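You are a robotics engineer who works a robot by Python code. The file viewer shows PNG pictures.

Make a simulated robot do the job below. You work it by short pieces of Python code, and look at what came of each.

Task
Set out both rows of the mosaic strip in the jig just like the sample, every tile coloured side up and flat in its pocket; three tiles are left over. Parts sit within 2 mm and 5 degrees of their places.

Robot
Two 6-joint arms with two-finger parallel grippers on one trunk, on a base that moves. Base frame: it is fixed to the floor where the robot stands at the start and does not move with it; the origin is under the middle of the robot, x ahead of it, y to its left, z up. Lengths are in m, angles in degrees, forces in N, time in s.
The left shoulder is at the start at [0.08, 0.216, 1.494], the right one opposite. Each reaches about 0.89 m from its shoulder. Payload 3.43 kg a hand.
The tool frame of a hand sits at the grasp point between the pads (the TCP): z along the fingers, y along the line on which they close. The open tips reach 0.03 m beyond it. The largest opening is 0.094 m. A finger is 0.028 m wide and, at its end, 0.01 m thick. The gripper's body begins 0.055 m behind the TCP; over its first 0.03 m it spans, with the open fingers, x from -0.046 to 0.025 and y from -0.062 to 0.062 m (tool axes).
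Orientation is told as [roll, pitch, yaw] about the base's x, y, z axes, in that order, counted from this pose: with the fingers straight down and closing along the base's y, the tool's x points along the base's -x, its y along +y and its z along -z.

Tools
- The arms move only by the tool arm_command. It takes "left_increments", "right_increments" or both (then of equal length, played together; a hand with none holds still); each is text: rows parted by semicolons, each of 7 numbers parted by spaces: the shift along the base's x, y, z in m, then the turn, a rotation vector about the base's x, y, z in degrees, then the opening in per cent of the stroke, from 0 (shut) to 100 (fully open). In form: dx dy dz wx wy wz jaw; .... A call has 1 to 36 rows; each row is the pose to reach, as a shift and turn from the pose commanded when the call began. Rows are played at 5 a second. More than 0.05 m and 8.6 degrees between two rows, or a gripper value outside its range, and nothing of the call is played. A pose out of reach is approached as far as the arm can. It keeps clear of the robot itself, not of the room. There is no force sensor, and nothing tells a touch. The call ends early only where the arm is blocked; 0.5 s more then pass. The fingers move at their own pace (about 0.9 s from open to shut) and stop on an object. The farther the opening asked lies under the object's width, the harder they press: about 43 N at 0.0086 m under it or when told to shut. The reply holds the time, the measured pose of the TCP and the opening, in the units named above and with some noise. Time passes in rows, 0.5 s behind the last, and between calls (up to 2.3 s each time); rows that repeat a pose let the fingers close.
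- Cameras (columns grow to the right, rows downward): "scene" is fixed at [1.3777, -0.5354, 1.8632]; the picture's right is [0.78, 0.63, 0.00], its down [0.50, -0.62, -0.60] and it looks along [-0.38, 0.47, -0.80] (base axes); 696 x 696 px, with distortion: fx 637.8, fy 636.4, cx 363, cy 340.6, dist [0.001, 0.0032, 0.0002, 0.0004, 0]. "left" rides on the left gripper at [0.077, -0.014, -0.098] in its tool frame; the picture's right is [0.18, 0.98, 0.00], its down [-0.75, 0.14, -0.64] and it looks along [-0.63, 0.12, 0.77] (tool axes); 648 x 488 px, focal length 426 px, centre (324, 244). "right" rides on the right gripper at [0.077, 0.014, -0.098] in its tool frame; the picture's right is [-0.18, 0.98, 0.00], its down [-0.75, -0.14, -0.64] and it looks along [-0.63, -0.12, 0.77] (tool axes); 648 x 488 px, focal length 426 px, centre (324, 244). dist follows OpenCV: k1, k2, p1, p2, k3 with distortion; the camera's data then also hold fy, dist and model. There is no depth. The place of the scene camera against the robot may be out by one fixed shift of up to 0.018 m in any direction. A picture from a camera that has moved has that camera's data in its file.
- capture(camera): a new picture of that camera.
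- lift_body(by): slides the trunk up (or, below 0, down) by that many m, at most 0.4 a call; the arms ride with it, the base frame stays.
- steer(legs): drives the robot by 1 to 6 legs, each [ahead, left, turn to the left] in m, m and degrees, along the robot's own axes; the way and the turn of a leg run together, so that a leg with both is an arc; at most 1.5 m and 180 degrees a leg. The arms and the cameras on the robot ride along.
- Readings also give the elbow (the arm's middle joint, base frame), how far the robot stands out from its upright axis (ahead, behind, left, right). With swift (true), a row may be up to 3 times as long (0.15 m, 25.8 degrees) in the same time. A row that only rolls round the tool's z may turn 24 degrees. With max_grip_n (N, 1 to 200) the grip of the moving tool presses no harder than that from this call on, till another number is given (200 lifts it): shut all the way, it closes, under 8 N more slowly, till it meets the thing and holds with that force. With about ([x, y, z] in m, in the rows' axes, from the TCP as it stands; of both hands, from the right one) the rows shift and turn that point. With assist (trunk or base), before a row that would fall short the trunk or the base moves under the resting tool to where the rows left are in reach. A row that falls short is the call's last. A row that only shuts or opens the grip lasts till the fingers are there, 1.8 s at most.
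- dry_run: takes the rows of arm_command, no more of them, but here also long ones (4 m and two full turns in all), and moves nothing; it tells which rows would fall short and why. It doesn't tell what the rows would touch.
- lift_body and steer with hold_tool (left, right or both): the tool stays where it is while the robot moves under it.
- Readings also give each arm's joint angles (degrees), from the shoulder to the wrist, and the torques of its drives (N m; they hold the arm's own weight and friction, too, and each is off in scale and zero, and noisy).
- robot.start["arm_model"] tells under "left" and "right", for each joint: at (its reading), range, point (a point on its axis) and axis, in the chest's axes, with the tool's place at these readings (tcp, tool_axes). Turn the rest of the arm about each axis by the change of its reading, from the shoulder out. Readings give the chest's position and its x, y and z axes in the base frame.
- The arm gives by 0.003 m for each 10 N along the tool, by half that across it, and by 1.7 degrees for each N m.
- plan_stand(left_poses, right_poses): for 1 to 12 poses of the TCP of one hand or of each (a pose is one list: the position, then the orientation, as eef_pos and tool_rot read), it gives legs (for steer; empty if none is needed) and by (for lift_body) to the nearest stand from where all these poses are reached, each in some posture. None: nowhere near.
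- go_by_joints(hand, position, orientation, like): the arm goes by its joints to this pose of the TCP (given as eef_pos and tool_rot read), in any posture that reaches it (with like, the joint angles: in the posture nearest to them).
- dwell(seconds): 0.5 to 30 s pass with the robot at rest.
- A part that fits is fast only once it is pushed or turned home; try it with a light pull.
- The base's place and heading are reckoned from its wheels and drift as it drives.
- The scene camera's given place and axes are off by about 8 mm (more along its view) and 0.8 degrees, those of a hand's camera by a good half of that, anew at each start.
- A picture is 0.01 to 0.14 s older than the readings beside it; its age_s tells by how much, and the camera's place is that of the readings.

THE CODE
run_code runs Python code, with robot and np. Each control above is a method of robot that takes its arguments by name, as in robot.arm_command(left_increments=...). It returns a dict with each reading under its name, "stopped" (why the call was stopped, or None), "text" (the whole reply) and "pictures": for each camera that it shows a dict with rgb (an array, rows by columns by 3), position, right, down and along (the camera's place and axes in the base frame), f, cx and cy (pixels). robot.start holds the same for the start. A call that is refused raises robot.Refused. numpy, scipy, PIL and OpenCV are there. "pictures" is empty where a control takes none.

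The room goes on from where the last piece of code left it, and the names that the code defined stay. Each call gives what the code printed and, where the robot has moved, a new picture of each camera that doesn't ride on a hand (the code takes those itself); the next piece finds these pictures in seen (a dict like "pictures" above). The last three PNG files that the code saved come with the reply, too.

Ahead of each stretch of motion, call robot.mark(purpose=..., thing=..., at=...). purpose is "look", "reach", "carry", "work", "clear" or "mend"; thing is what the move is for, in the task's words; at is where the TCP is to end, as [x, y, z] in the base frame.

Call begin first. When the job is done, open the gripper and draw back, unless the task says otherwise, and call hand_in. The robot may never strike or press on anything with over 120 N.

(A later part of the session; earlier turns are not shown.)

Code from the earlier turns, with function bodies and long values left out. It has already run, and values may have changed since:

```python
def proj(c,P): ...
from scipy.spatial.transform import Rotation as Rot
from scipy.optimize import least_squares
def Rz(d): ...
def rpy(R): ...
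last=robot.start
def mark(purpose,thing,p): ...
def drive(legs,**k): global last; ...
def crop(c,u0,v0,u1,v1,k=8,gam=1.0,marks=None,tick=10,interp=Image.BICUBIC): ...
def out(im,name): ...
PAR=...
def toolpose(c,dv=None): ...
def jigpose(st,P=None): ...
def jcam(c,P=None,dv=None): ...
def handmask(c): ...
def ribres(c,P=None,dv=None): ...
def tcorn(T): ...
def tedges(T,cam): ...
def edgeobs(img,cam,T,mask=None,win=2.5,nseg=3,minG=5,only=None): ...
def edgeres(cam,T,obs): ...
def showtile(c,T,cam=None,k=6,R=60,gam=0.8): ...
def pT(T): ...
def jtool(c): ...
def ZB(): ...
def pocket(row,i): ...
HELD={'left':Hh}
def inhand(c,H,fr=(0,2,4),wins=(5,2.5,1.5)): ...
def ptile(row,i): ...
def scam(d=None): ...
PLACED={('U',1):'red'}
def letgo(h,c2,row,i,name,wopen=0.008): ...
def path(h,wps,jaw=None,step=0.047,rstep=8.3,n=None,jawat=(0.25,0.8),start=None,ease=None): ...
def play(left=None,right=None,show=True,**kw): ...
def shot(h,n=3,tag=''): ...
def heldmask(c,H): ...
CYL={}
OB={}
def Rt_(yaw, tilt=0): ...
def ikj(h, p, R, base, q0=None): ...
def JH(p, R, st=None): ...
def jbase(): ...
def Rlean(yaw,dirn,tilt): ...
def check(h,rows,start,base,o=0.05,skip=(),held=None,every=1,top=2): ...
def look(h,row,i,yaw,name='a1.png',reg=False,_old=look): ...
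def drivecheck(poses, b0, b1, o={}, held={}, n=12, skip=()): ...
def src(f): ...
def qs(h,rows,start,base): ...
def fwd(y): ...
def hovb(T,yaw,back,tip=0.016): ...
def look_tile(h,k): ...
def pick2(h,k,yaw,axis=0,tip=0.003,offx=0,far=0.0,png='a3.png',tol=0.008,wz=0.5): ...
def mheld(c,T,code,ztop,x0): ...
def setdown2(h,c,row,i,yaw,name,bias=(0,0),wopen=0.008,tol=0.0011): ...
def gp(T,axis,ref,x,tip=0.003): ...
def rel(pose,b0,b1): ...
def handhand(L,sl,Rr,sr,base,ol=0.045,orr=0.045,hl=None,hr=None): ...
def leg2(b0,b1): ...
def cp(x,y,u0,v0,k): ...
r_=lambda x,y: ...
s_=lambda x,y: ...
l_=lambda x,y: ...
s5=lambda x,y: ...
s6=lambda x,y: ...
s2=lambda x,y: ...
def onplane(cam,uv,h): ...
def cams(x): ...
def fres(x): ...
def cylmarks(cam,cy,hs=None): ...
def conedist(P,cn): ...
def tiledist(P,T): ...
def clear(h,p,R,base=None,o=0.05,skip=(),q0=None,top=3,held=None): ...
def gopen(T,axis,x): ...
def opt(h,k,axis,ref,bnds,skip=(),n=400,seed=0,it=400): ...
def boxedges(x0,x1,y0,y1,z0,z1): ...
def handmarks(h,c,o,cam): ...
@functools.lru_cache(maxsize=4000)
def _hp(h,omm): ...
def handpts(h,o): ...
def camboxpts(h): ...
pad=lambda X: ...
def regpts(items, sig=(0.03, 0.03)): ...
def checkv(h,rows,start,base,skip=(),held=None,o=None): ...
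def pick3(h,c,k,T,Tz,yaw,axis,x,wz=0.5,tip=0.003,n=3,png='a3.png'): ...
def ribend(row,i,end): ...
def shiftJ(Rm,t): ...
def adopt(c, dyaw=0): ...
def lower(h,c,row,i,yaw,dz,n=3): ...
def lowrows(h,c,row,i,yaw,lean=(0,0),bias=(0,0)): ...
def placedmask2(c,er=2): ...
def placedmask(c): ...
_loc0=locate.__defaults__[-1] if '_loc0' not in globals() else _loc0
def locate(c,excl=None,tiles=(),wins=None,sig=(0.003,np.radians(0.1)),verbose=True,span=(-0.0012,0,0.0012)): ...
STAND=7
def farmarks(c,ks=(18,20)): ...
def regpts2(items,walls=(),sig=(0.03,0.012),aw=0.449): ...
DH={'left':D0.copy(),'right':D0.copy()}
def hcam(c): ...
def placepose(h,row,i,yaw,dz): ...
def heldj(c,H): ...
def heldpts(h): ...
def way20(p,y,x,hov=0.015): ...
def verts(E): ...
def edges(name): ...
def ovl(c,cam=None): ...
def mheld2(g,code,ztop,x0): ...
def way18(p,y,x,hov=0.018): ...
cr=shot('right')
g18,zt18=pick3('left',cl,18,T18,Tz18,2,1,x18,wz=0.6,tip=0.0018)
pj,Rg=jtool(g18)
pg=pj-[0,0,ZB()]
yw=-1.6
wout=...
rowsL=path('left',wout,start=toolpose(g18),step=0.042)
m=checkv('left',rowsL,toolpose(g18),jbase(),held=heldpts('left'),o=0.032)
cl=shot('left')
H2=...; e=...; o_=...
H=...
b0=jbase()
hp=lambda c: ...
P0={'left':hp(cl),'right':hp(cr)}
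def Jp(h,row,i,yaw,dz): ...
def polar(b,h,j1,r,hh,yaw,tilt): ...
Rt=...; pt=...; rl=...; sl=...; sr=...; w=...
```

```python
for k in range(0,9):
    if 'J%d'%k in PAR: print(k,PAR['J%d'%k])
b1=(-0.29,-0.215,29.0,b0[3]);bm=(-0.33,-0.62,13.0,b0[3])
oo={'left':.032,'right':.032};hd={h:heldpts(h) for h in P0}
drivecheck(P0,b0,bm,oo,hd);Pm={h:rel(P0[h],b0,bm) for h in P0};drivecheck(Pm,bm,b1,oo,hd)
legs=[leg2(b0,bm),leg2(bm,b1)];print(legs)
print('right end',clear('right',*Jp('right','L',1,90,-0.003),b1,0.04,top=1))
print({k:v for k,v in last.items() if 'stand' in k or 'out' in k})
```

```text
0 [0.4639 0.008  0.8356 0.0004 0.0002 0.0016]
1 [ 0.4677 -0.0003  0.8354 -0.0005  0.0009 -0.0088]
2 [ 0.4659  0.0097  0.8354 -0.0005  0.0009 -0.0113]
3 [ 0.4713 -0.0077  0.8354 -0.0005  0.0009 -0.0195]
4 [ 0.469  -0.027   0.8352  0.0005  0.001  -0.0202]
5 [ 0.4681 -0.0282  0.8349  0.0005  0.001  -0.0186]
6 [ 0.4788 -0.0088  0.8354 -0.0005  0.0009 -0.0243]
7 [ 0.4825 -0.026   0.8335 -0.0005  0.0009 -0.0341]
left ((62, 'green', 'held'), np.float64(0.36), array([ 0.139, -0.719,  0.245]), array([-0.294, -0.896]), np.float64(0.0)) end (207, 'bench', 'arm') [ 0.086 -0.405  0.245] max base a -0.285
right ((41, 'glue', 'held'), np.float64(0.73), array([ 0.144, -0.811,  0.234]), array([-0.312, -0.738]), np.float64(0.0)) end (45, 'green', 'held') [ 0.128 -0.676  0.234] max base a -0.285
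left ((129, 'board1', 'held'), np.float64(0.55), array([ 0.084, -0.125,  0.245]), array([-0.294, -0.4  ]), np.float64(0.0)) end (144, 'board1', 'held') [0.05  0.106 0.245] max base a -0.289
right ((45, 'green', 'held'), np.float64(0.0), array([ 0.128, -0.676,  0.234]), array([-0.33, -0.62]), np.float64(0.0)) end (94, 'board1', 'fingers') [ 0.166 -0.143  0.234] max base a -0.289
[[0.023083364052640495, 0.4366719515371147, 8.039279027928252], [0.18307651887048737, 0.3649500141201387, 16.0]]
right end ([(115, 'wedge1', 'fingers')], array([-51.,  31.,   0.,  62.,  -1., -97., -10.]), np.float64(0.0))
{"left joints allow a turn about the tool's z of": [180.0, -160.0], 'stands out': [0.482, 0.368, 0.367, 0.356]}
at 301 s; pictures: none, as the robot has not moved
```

```python
b1=(-0.29,-0.195,29.0,b0[3]);bm=(-0.325,-0.61,13.0,b0[3])
drivecheck(P0,b0,bm,oo,hd);Pm={h:rel(P0[h],b0,bm) for h in P0};drivecheck(Pm,bm,b1,oo,hd)
legs=[leg2(b0,bm),leg2(bm,b1)];print(legs)
mark('carry','white tile and black tile',JH(*rel(P0['left'],b0,b1))[0]);drive(legs)
PAR['J8']=PAR['J6'].copy();STAND=8;print(jbase())
cl=shot('left');cr=shot('right')
out(np.hstack([crop(cl,0,0,648,488,1,0.8,tick=0),crop(cr,0,0,648,488,1,0.8,tick=0)]),'a1.png')
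for c,h in((cl,'left'),(cr,'right')):
    H2,o_,e=inhand(c,HELD[h],(0,2),(2,1.5));print(h,pT(H2),round(e,2),len(o_),last[h+'_opening'])
```

```text
left ((62, 'green', 'held'), np.float64(0.36), array([ 0.141, -0.715,  0.245]), array([-0.292, -0.892]), np.float64(0.0)) end (205, 'bench', 'arm') [ 0.091 -0.395  0.245] max base a -0.285
right ((41, 'glue', 'held'), np.float64(0.73), array([ 0.148, -0.804,  0.234]), array([-0.308, -0.731]), np.float64(0.0)) end (45, 'green', 'held') [ 0.133 -0.666  0.234] max base a -0.285
left ((126, 'board1', 'held'), np.float64(0.55), array([ 0.087, -0.109,  0.245]), array([-0.292, -0.385]), np.float64(0.0)) end (143, 'board1', 'held') [0.05  0.126 0.245] max base a -0.288
right ((45, 'green', 'held'), np.float64(0.0), array([ 0.133, -0.666,  0.234]), array([-0.325, -0.61 ]), np.float64(0.0)) end (81, 'board1', 'fingers') [ 0.166 -0.123  0.234] max base a -0.288
[[0.02958836739439457, 0.4457763576631977, 8.039279027928252], [0.18198876529107627, 0.37611389706428033, 16.0]]
stopped None base [0.2641, 0.0355, 79.6] chest ab [ 0.1858 -0.1878  1.3756] 79.70591541915849 t 306.1
(np.float64(-0.2891507561621452), np.float64(-0.186323840072252), np.float64(27.99998145582218), np.float64(0.5553503407513837))
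left a 12.3 b 0.0 th -0.38 ztop -26.60 size 41.44 x 31.44 x 7.36 0.1 10 0.0314
right a -9.4 b 0.0 th -0.30 ztop -27.00 size 41.44 x 31.44 x 7.36 0.22 10 0.0311
at 306 s; pictures: scene, a1.png
```

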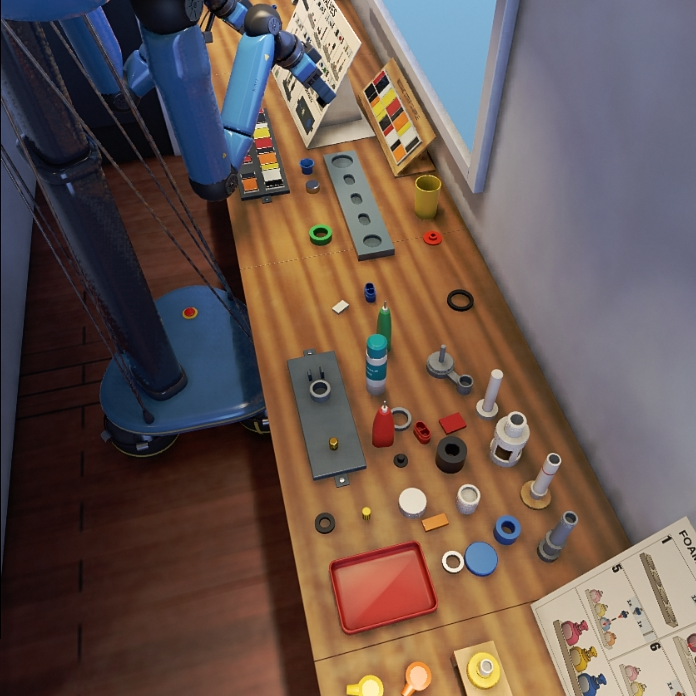

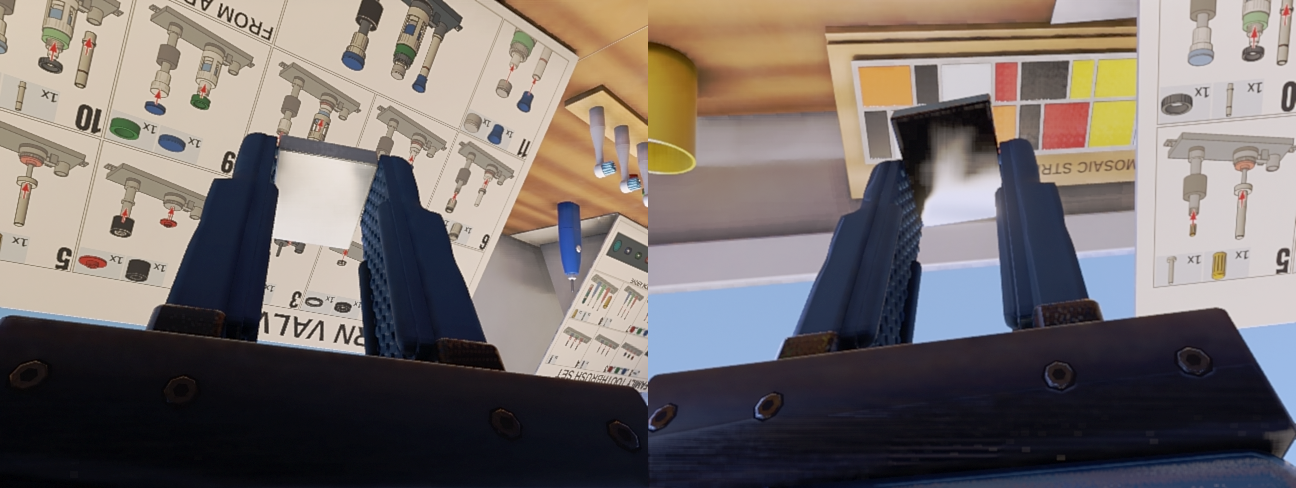

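```python
def ovl2(c,names=('board1','sample'),cyl=('cup',)):
    cam=jcam(c);mk=[]
    for nm in names:
        for a,b in edges(nm):
            P=a+(b-a)*np.linspace(0,1,30)[:,None]+[0,0,ZB()];ok=(P-cam['position'])@cam['along']>0.03
            if ok.sum()>1: mk.append(proj(cam,P[ok])[[0,-1]])
    for k in cyl:
        a,b,hh,r=CYL[k];t=np.linspace(0,2*np.pi,13)
        for z in(0,hh):
            q=proj(cam,np.c_[a+r*np.cos(t),b+r*np.sin(t),0*t+z+ZB()]);mk+=[q[[i,i+1]] for i in range(12)]
    return [m for m in mk if np.abs(m).max()<3000]
print(list(OB));print(np.array([v[0] for v in verts(OB['board1'])]).round(3))
out(crop(cr,0,0,648,400,2,0.8,marks=ovl2(cr),tick=0),'a1.png');out(crop(cl,0,0,648,400,2,0.8,marks=ovl2(cl,('board1',),('post1','post2','bluehandle')),tick=0),'a2.png')
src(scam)
```

```text
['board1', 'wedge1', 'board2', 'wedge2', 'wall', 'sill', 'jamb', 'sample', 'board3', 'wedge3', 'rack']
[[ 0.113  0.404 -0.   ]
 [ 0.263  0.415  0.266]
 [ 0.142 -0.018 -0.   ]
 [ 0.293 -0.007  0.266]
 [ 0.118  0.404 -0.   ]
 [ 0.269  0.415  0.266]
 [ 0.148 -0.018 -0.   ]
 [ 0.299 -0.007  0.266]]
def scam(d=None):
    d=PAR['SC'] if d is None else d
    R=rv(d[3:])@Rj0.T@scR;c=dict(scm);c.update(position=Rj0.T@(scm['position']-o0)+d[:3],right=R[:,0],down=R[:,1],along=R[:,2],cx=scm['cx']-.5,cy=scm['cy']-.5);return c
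at 306 s; pictures: a1.png, a2.png
```

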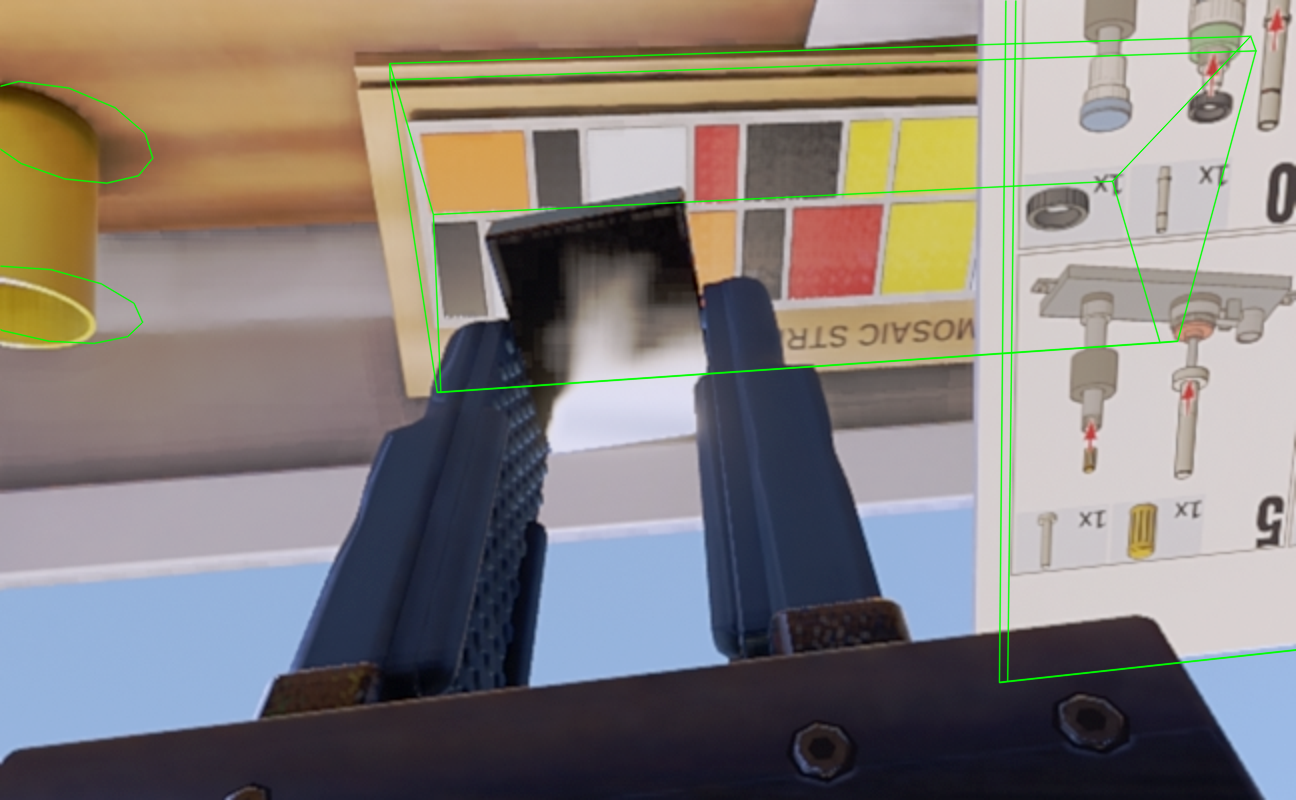

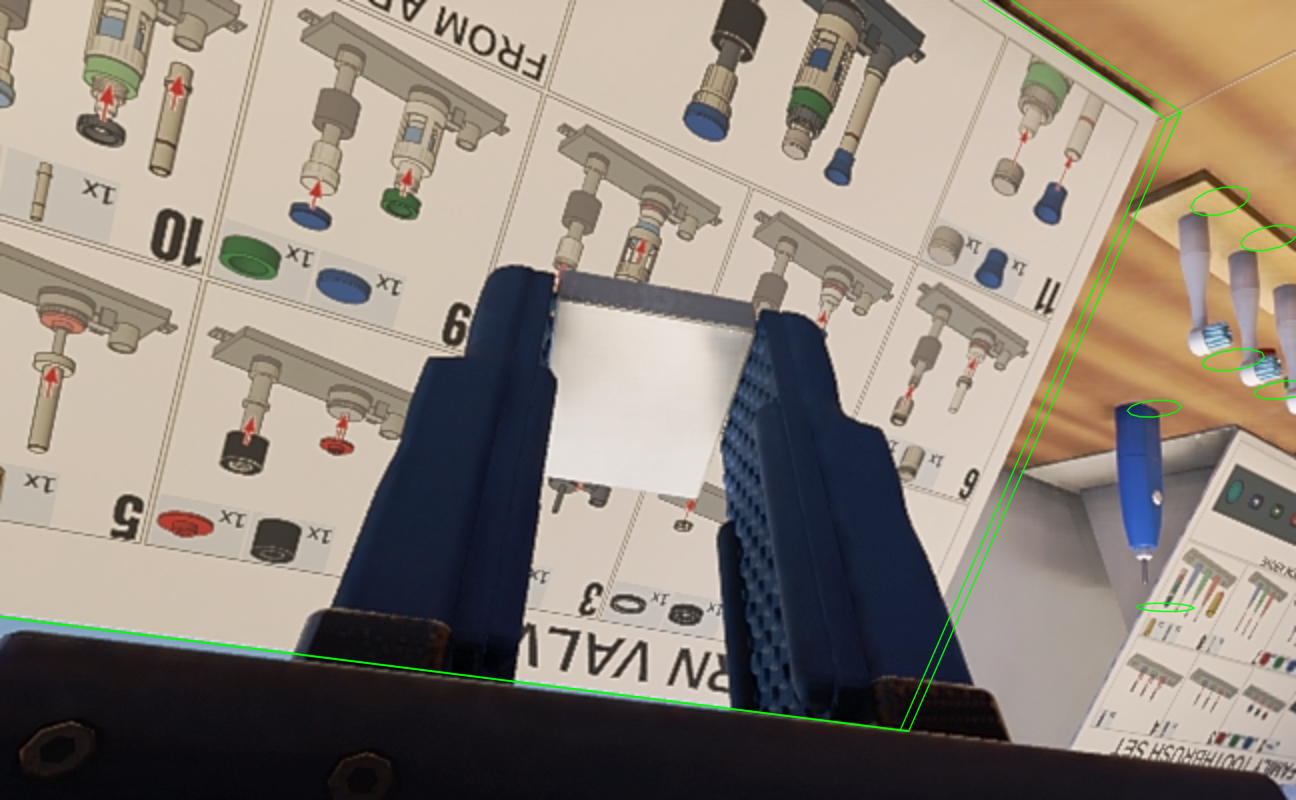

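```python
PAR['J8']=PAR['J6'].copy();PAR['J8'][[0,1,5]]=[0.481,-0.023,-0.031];b8=jbase();print(np.round(b8,4))
out(np.vstack([crop(cr,0,0,648,250,1.5,0.8,marks=ovl2(cr),tick=0),crop(cl,0,0,648,330,1.5,0.8,marks=ovl2(cl,('board1',),('post1','post2','bluehandle')),tick=0)]),'a1.png')
print(hp(cl)[0],hp(cr)[0])
sl,sr=toolpose(cl),toolpose(cr);pt,Rt=Jp('left','L',8,-90,0.012)
w=[JH((-0.015,0.045,0.14),Rlean(-35,b8[2]-35,17)),JH(pt+[0,0.025,0.02],Rz(6)@Rt),JH(pt,Rt)]
rl=path('left',w,start=sl);check('left',rl,sl,b8,0.032,held=heldpts('left'));handhand(rl,sl,np.zeros((1,7)),sr,b8,.032,.032)
print(qs('left',rl,sl,b8))
print(ikj('left',pt,Rt,b8)[2].round(3),ikj('right',*hp(cr),b8)[2].round(3))
```

```text
[-0.2905 -0.1741 28.3821  0.5554]
Traceback (most recent call last):
  File "code202", line 2, in <module>
    out(np.vstack([crop(cr,0,0,648,250,1.5,0.8,marks=ovl2(cr),tick=0),crop(cl,0,0,648,330,1.5,0.8,marks=ovl2(cl,('board1',),('post1','post2','bluehandle')),tick=0)]),'a1.png')
                   ~~~~^^^^^^^^^^^^^^^^^^^^^^^^^^^^^^^^^^^^^^^^^^^^^^
  File "code13", line 3, in crop
    im=Image.fromarray((255*(c['rgb']/255.)**gam).astype(np.uint8)).crop((u0,v0,u1,v1)).resize(((u1-u0)*k,(v1-v0)*k),interp);im=np.array(im)
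TypeError: 'float' object cannot be interpreted as an integer
at 306 s; pictures: none, as the robot has not moved
```

```python
out(np.hstack([crop(cr,0,0,648,330,1,0.8,marks=ovl2(cr),tick=0),crop(cl,0,0,648,330,1,0.8,marks=ovl2(cl,('board1',),('post1','post2','bluehandle')),tick=0)]),'a1.png')
print(hp(cl)[0],hp(cr)[0])
sl,sr=toolpose(cl),toolpose(cr);pt,Rt=Jp('left','L',8,-90,0.012)
w=[JH((-0.015,0.045,0.14),Rlean(-35,b8[2]-35,17)),JH(pt+[0,0.025,0.02],Rz(6)@Rt),JH(pt,Rt)]
rl=path('left',w,start=sl);check('left',rl,sl,b8,0.032,held=heldpts('left'));handhand(rl,sl,np.zeros((1,7)),sr,b8,.032,.032)
print(qs('left',rl,sl,b8))
print(np.array(ikj('left',pt,Rt,b8)[2]).round(3),np.array(ikj('right',*hp(cr),b8)[2]).round(3))
```

```text
[0.0523 0.142  0.2432] [ 0.1657 -0.1083  0.2325]
left worst (106, 'bluefun', 'fingers') (139, 'wedge1', 'fingers') row 16 of 17 [-0.027 -0.066  0.061] | max ik err 0.0 | end (106, 'bluefun', 'fingers') [ -45.   -6.    0.  116.    9. -107.  -70.]
hand to hand [160, 157, 151, 148, 140, 133, 128, 125, 119, 114, 111, 105, 91, 70, 51, 38, 36]
[[  47  136  236  -20   -2    0  140   -8 -105    7    0]
 [  36  125  223  -20   -4    0  140   -6 -104    2    0]
 [  26  112  207  -21   -7    0  140   -3 -104   -4    0]
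 [  16   99  193  -22   -9    0  140   -2 -104  -10    0]
 [   7   86  179  -23  -10    0  139    0 -104  -16    0]
 [  -1   73  166  -25  -11    0  138    1 -104  -22    0]
 [  -8   60  154  -26  -12    0  137    1 -105  -28    0]
 [ -14   47  142  -28  -12    0  135    2 -106  -33    0]
 [ -19   35  132  -30  -12    0  134    3 -106  -39    0]
 [ -22   24  124  -31  -12    0  132    5 -107  -45    0]
 [ -23   13  117  -32  -11    0  130    6 -108  -51    0]
 [ -24    0  109  -34  -10    0  128    8 -110  -57    0]
 [ -25  -14  100  -36   -9    0  125    8 -110  -62    0]
 [ -26  -32   88  -39   -7    0  122    9 -111  -66    0]
 [ -27  -51   74  -42   -7    0  119    9 -109  -69    0]
 [ -27  -64   64  -44   -6    0  117    9 -107  -70    0]
 [ -27  -66   61  -45   -6    0  116    9 -107  -70    0]]
[[-0.323  0.053  0.657]
 [-0.323  0.053  0.556]
 [-0.334  0.057  0.448]
 [-0.325  0.054  0.191]
 [-0.221  0.023  0.191]
 [-0.027 -0.035  0.264]
 [-0.027 -0.045  0.195]] [[-0.118 -0.326  0.657]
 [-0.118 -0.326  0.556]
 [-0.123 -0.331  0.447]
 [-0.109 -0.317  0.191]
 [-0.046 -0.245  0.241]
 [ 0.051 -0.135  0.4  ]
 [ 0.09  -0.126  0.343]]
at 306 s; pictures: a1.png
```

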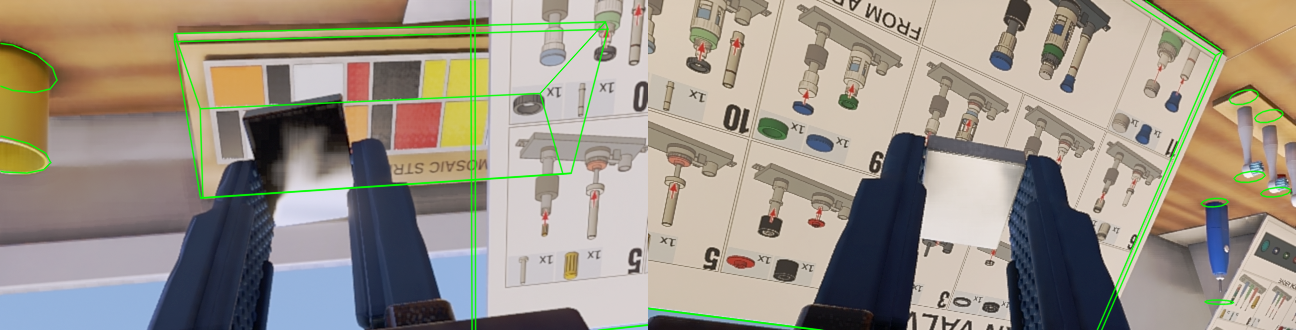

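```python
e=rl[-1].copy();e[2]-=0.015
r=robot.dry_run(left_increments=';'.join(' '.join('%.5f'%v for v in x) for x in np.r_[rl,[e]]));print(r['text'][:600])
if 'short' not in r['text'] or 'no row' in r['text'].lower():
    pass
```

```text
every row is in reach
at 306 s; pictures: scene
```

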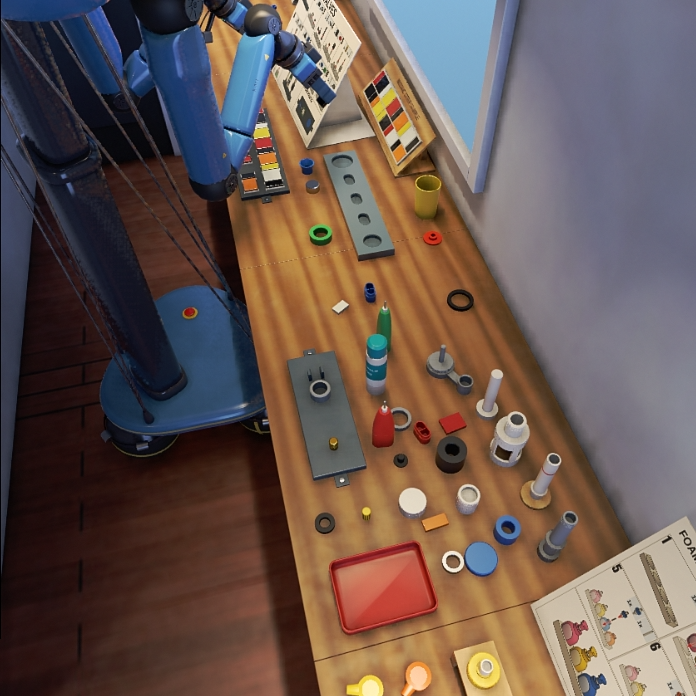

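```python
mark('carry','white tile',placepose('left','L',8,-90,-0.002)[0]);play(left=rl)
cl=shot('left')
def jigmarks(c):
    cam=jcam(c);mk=[]
    for row in 'UL':
        for i in range(11):
            P=np.array([ribend(row,i,0),ribend(row,i,1)])+[0,0,ZB()]
            if ((P-cam['position'])@cam['along']>0.02).all(): mk.append(proj(cam,P))
    return [m for m in mk if np.abs(m).max()<3000]
out(crop(cl,0,0,648,400,2,0.7,marks=jigmarks(cl),tick=20),'a1.png');print(jtool(cl)[0],rpy(jtool(cl)[1]))
```

```text
left 17 rows ab [ 0.4519 -0.0881  0.8808] rpy [  0.01  -8.94 -38.69] open 0.0314 read-cam [0.0009 0.0006 0.0015] chest z 1.3756 t 309.9
[-0.0266 -0.0662  0.0461] [  0.0608  -8.9128 -90.0205]
at 310 s; pictures: scene, a1.png
```

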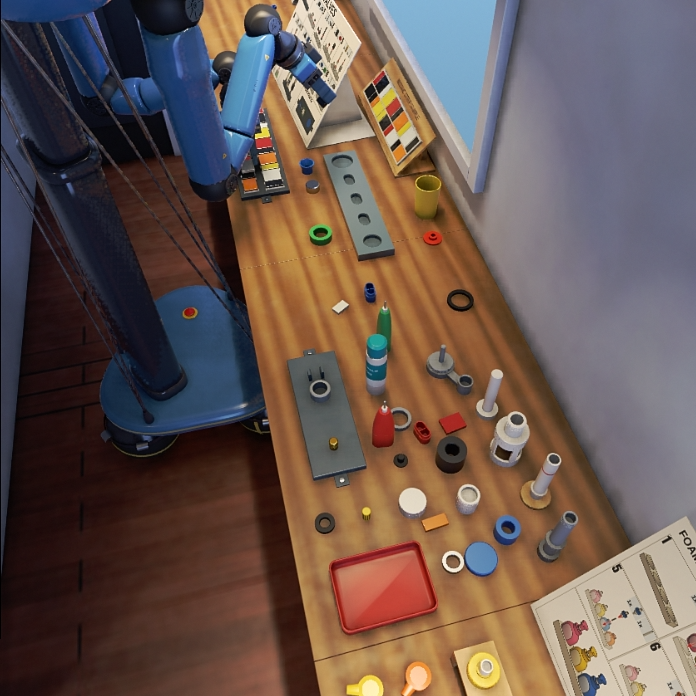

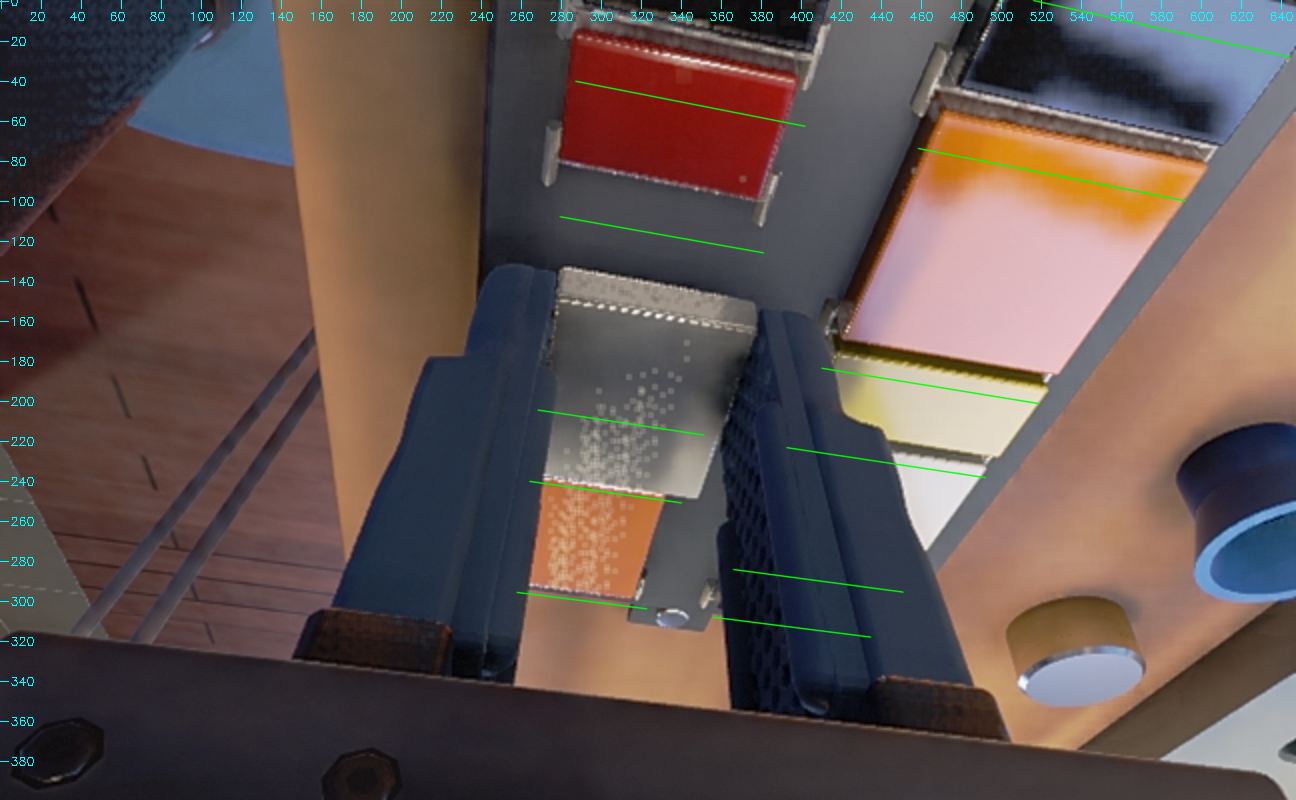

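```python
regpts([(cl,ribend('L',7,0),np.array([275.5,76])),(cl,ribend('L',7,1),np.array([383.5,99])),(cl,ribend('L',6,1),np.array([406,27])),(cl,ribend('U',6,0),np.array([465,40])),(cl,ribend('U',7,0),np.array([415,158]))],sig=(0.03,0.004))
locate(cl,heldmask(cl,HELD['left'])|placedmask(cl))
mk=jigmarks(cl)+[o[4] for o in cl['rib']]
cam=jcam(cl)
for key in(('L',6),('L',7),('U',6),('U',7),('U',8),('L',10),('U',9)):
    P=tcorn(ptile(*key))[0]
    q=proj(cam,P);mk+=[q[[i,(i+1)%4]] for i in range(4)]
out(crop(cl,220,0,648,330,3,0.7,marks=mk,tick=20),'a1.png')
q,y=heldj(cl,HELD['left']);print(((q[:2]-pocket('L',8))*1e3).round(2),q[2],y)
```

```text
res [ 0.5  1.8 -0.1 -1.1 -0.2 -0.   0.4 -0.6 -1.7  3.6] base [-0.2898 -0.1752 28.3708  0.5554] -> [-0.2875 -0.1855 28.4414  0.5556]
locate 158 n 6 11 rms 0.36 dv [ 0.4   0.11 -1.52 -0.05 -2.41  9.03] sd [0.08 0.08 0.17] tool [-24.03 -76.38  44.88] [  0.15  -9.02 -89.45]
[  2.63 -10.02] 0.010938385926023746 -89.72326765087814
at 310 s; pictures: a1.png
```

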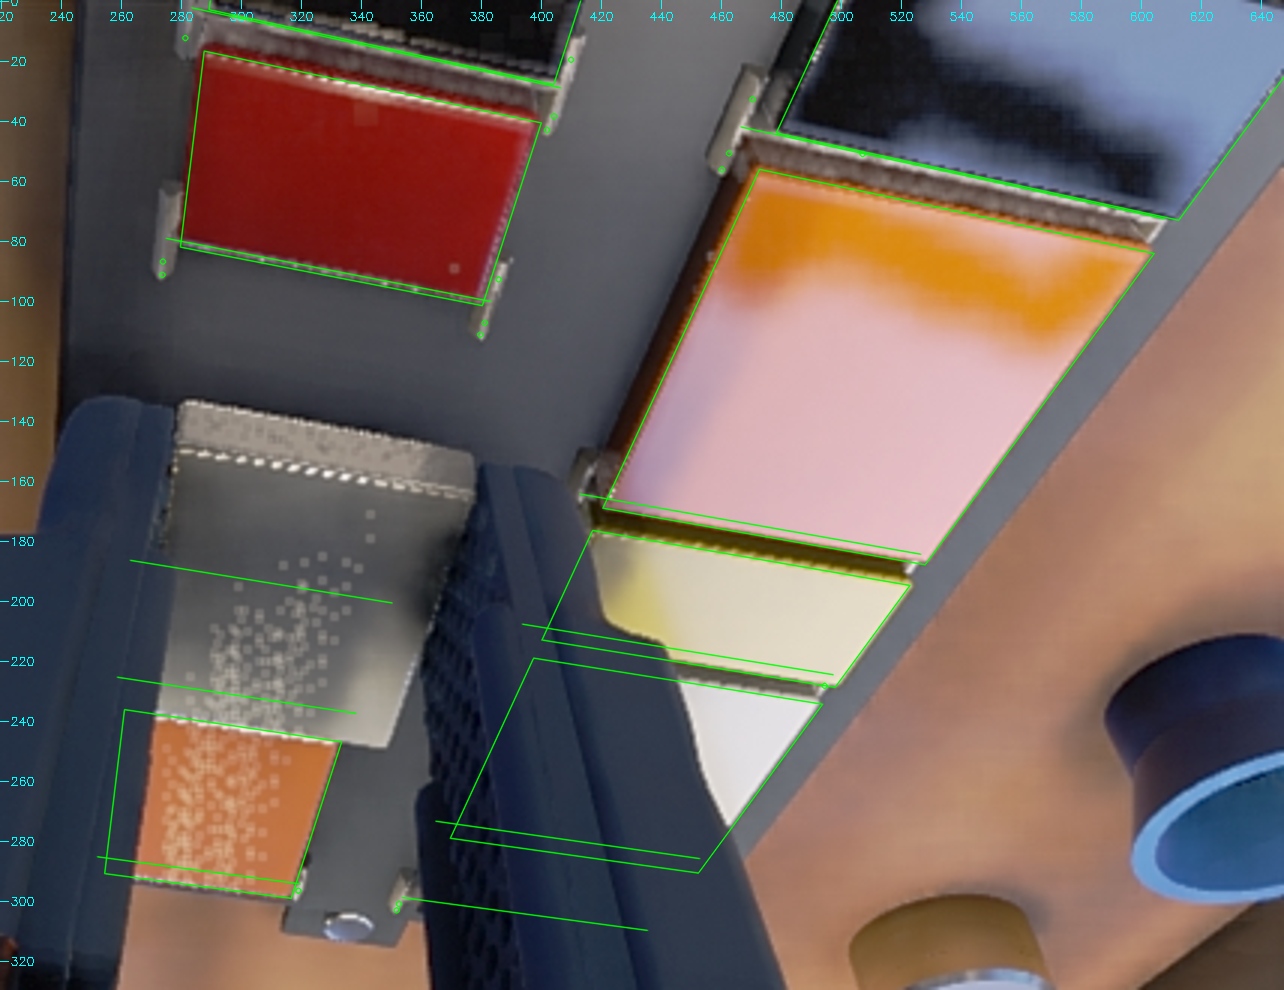

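```python
def absorb(c,yaw=True):
    # move the stand's frame so that this picture's dv (shift, and yaw) becomes zero
    p1,R1=jtool(c);d=c['dv'].copy();d[:3]=0
    if yaw: d[5]=0
    J0=PAR['J%d'%STAND].copy()
    def f(x):
        P=dict(PAR);P['J%d'%STAND]=J0+[x[0],x[1],x[2],0,0,x[3]*yaw];o,Rj=jigpose(STAND,P);p,R=toolpose(c,d)
        return np.r_[Rj.T@(p-o)-p1,Rot.from_matrix(Rj.T@R@R1.T).as_rotvec()[2]*yaw,x[3]*1e-6]
    x=least_squares(f,np.zeros(4),x_scale=1e-3).x;PAR['J%d'%STAND]=J0+[x[0],x[1],x[2],0,0,x[3]*yaw];c['dv']=d;print('J',PAR['J%d'%STAND],np.round(jbase(),4))
absorb(cl)
ex=heldmask(cl,HELD['left'])|placedmask(cl)
locate(cl,ex)
def tileobs(c,keys,hm=None):
    cam=jcam(c);m=handmask(c) if hm is None else handmask(c)|hm;res=[]
    for key in keys:
        T=ptile(*key);o=edgeobs(c['rgb'],cam,T,m,2.5,4,4,only=lambda lv,i,j:lv==0 and not any(x[0]==1 and x[1]==i for x in tedges(T,cam)))
        res.append((T,o))
        if o: print(key,[(x[1],round(r,1)) for x,r in zip(o,edgeres(cam,T,o))])
    return res
to=tileobs(cl,[('L',6),('L',7),('U',6),('U',7),('U',8),('L',10),('U',9)],heldmask(cl,HELD['left']))
print([(o[0],o[1:4],round(r,2)) for o,r in zip(cl['rib'],ribres(cl))])
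c2=dict(cl);c2['dv']=cl['dv'].copy();_loc0(c2,ex,to,(0.003,),(0.003,np.radians(0.1)),True)
for c in(cl,c2):
    q,y=heldj(c,HELD['left']);print(((q[:2]-pocket('L',8))*1e3).round(2),q[2],y)
```

```text
J [ 0.4795 -0.013   0.8366 -0.0005  0.0009 -0.0413] [-0.2862 -0.1882 28.9588  0.5541]
locate 158 n 6 13 rms 0.33 dv [ 0.08 -0.11 -0.12  1.8  -2.16  0.44] sd [0.08 0.09 0.16] tool [-24.06 -76.52  44.76] [  0.22  -8.95 -89.43]
('L', 6) [(1, np.float64(0.2)), (1, np.float64(0.4)), (1, np.float64(0.1))]
('L', 7) [(0, np.float64(1.0)), (0, np.float64(1.0)), (0, np.float64(0.6)), (0, np.float64(-1.5)), (1, np.float64(0.4)), (1, np.float64(0.4)), (1, np.float64(0.6)), (2, np.float64(-1.4)), (2, np.float64(-0.9)), (2, np.float64(-1.4)), (2, np.float64(-1.6))]
('U', 6) [(0, np.float64(1.5)), (0, np.float64(1.5)), (1, np.float64(-0.7)), (1, np.float64(-0.6)), (1, np.float64(-0.5)), (1, np.float64(-0.3))]
('U', 7) [(0, np.float64(0.7)), (0, np.float64(0.7)), (0, np.float64(0.6)), (0, np.float64(0.4)), (1, np.float64(0.5)), (1, np.float64(0.4)), (1, np.float64(0.3)), (1, np.float64(0.2))]
('U', 8) [(0, np.float64(-0.5)), (0, np.float64(-0.6)), (0, np.float64(-0.5)), (0, np.float64(-0.5))]
('L', 10) [(0, np.float64(0.8)), (0, np.float64(0.9)), (0, np.float64(0.6)), (0, np.float64(0.9)), (1, np.float64(-0.0)), (1, np.float64(-0.0)), (1, np.float64(-0.1))]
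('U', 9) [(0, np.float64(1.0))]
[('b', ('U', 9, 0), np.float64(-0.09)), ('b', ('U', 9, 0), np.float64(-0.19)), ('s', ('U', np.float64(9.183863891778659), -1), np.float64(-0.45)), ('b', ('U', 11, 1), np.float64(-0.04)), ('b', ('U', 12, 1), np.float64(-0.24)), ('b', ('U', 15, 0), np.float64(-0.14)), ('s', ('U', np.float64(15.183863891778659), -1), np.float64(0.21)), ('b', ('L', 9, 0), np.float64(-0.75)), ('b', ('L', 9, 1), np.float64(0.72)), ('b', ('L', 9, 1), np.float64(0.3)), ('s', ('L', np.float64(9.183863891778659), -1), np.float64(0.36)), ('b', ('L', 10, 0), np.float64(-0.06)), ('s', ('L', np.float64(10.183863891778659), -1), np.float64(-0.09)), ('b', ('L', 10, 1), np.float64(0.15)), ('b', ('L', 10, 1), np.float64(0.08)), ('s', ('L', np.float64(10.183863891778659), -1), np.float64(0.17)), ('b', ('L', 15, 1), np.float64(-0.06)), ('b', ('L', 15, 1), np.float64(0.43)), ('s', ('L', np.float64(15.183863891778659), -1), np.float64(-0.29))]
locate 158 n 6 13 rms 0.4 dv [ 0.16 -0.04 -0.08  1.47 -1.35  0.53] sd [0.06 0.07 0.13] tool [-23.95 -76.53  44.8 ] [  0.18  -8.92 -89.42]
[  2.65 -10.11] 0.010797464678722599 -89.69809412810274
[  2.73 -10.11] 0.010834062258984728 -89.69273324259954
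at 310 s; pictures: none, as the robot has not moved
```

```python
cl['dv']=(cl['dv']+c2['dv'])/2
rows=path('left',[placepose('left','L',8,-90,0.003)],start=toolpose(cl),n=4)
f=np.array([0.55,0.95,1,1])[:,None];rows[:,:2]=f*rows[-1,:2];rows[:,3:6]=f*rows[-1,3:6];rows[:,2]=rows[-1,2]*np.array([0.1,0.35,0.8,1]);print(rows)
play(left=rows)
cl=look('left','L',8,-90)
```

```text
[[-0.0052  0.0024 -0.0008 -0.0813  0.0709 -0.1676  0.    ]
 [-0.0089  0.0042 -0.0027 -0.1405  0.1225 -0.2895  0.    ]
 [-0.0094  0.0044 -0.0063 -0.1478  0.129  -0.3047  0.    ]
 [-0.0094  0.0044 -0.0078 -0.1478  0.129  -0.3047  0.    ]]
left 4 rows ab [ 0.4505 -0.0803  0.875 ] rpy [  0.03  -8.91 -38.43] open 0.0314 read-cam [ 0.0008  0.0012 -0.0005] chest z 1.3756 t 310.9
locate 159 n 9 15 rms 0.32 dv [-1.39 -0.07  0.41  1.09 -1.15 -3.53] sd [0.06 0.05 0.12] tool [-26.53 -67.39  38.51] [  0.17  -8.89 -89.39]
in hand now dx -0.17 dth -0.22 rms 0.48 n 10 | bottom off centre [ 0.16 -0.95] z 4.54 yaw 0.34
at 311 s; pictures: scene, a1.png
```

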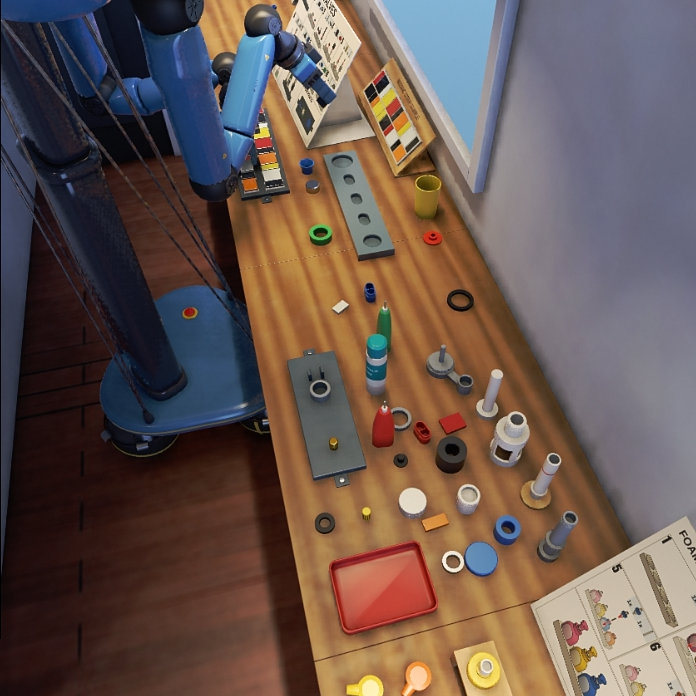

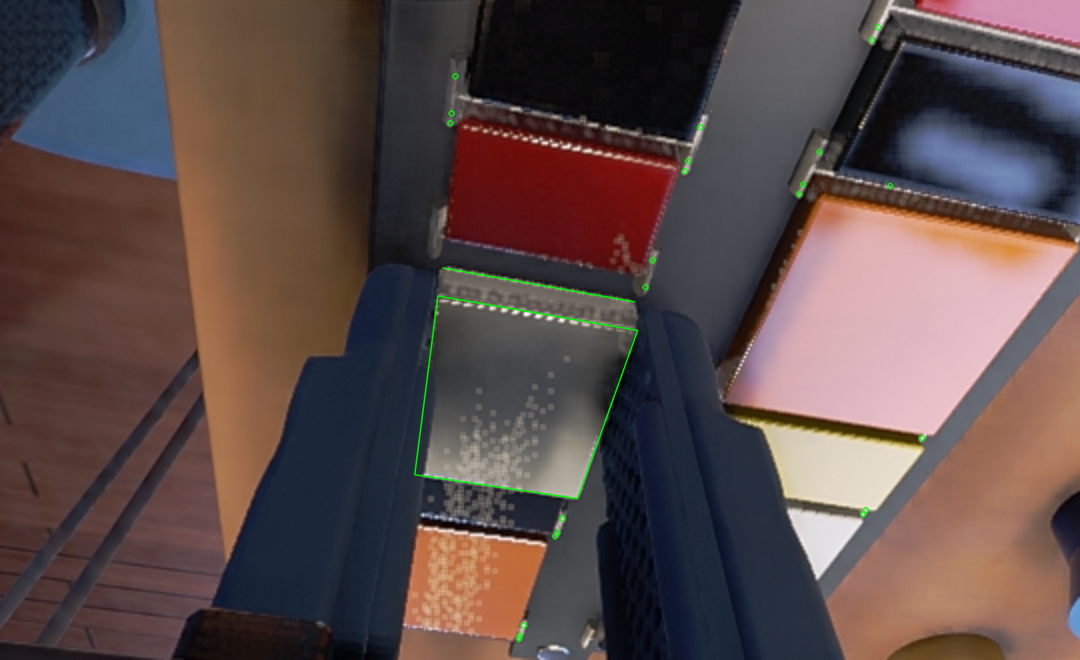

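```python
rows=lower('left',cl,'L',8,-90,-0.0019);rows[:,:3]+=jigpose(STAND)[1]@np.array([0,0.0002,0])
play(left=rows)
cl=look('left','L',8,-90)
out(crop(cl,230,60,450,280,5,0.7,tick=20),'a2.png')
```

```text
inc [-0.0007  0.0006 -0.0065 -0.1547  0.0814 -0.3381  0.    ]
left 3 rows ab [ 0.4516 -0.0781  0.8681] rpy [ -0.49  -8.85 -38.96] open 0.0314 read-cam [ 0.0015 -0.001  -0.0003] chest z 1.3756 t 311.8
locate 160 n 6 12 rms 0.58 dv [-1.17 -0.18  0.48  4.01 -2.11  0.52] sd [0.08 0.07 0.12] tool [-26.1  -66.34  31.79] [ -0.18  -8.78 -89.71]
in hand now dx 0.31 dth -0.90 rms 0.24 n 10 | bottom off centre [0.3  0.17] z -2.21 yaw -0.04
at 312 s; pictures: scene, a1.png, a2.png
```

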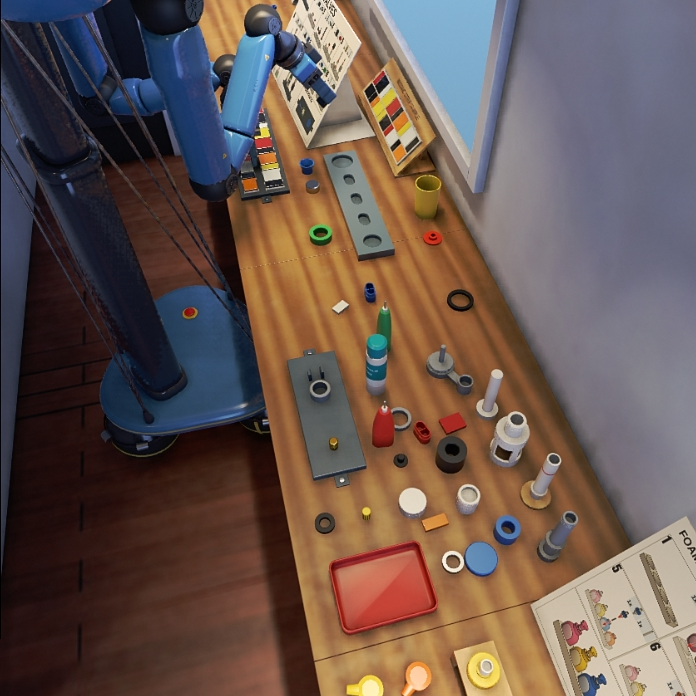

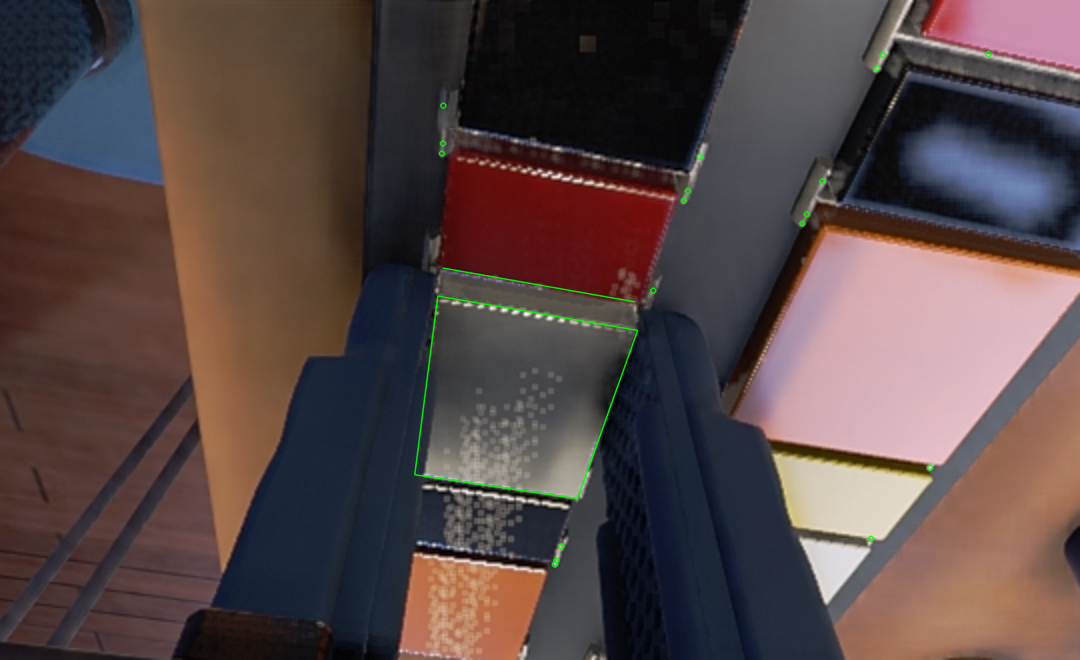

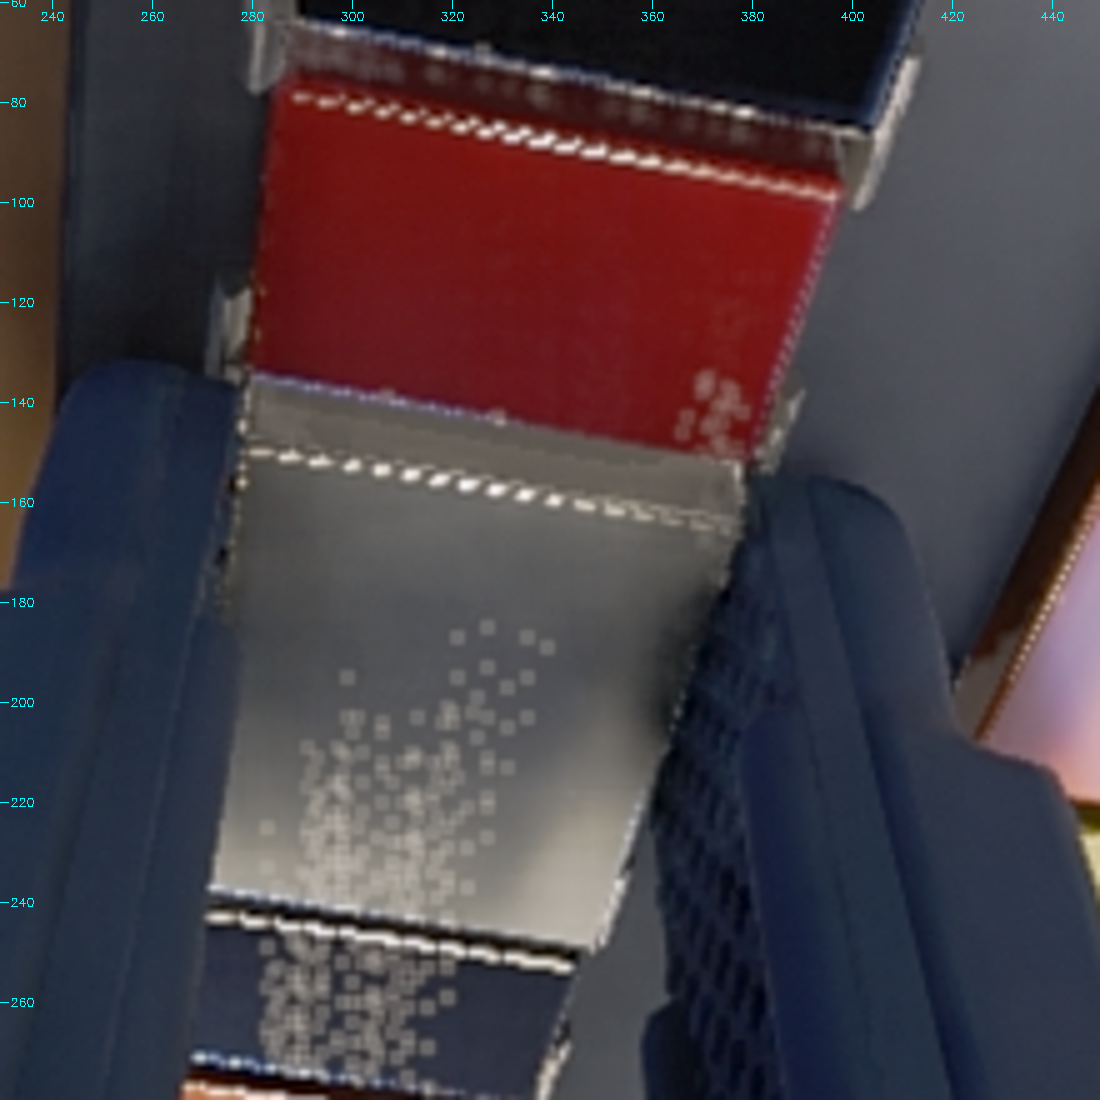

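```python
cl=letgo('left',cl,'L',8,'white tile')
```

```text
left 1 rows ab [ 0.4517 -0.078   0.8677] rpy [ -0.48  -8.85 -38.96] open 0.0393 read-cam [ 0.0014 -0.0009 -0.0004] chest z 1.3756 t 312.5
locate 161 n 10 16 rms 0.56 dv [-1.33 -0.17  1.02  1.77  0.07 -0.99] sd [0.07 0.05 0.11] tool [-26.1  -66.07  31.87] [ -0.35  -8.75 -89.77]
set: off [-0.24 -0.04] 0.09 rms 0.48 12
at 313 s; pictures: scene, a2.png
```

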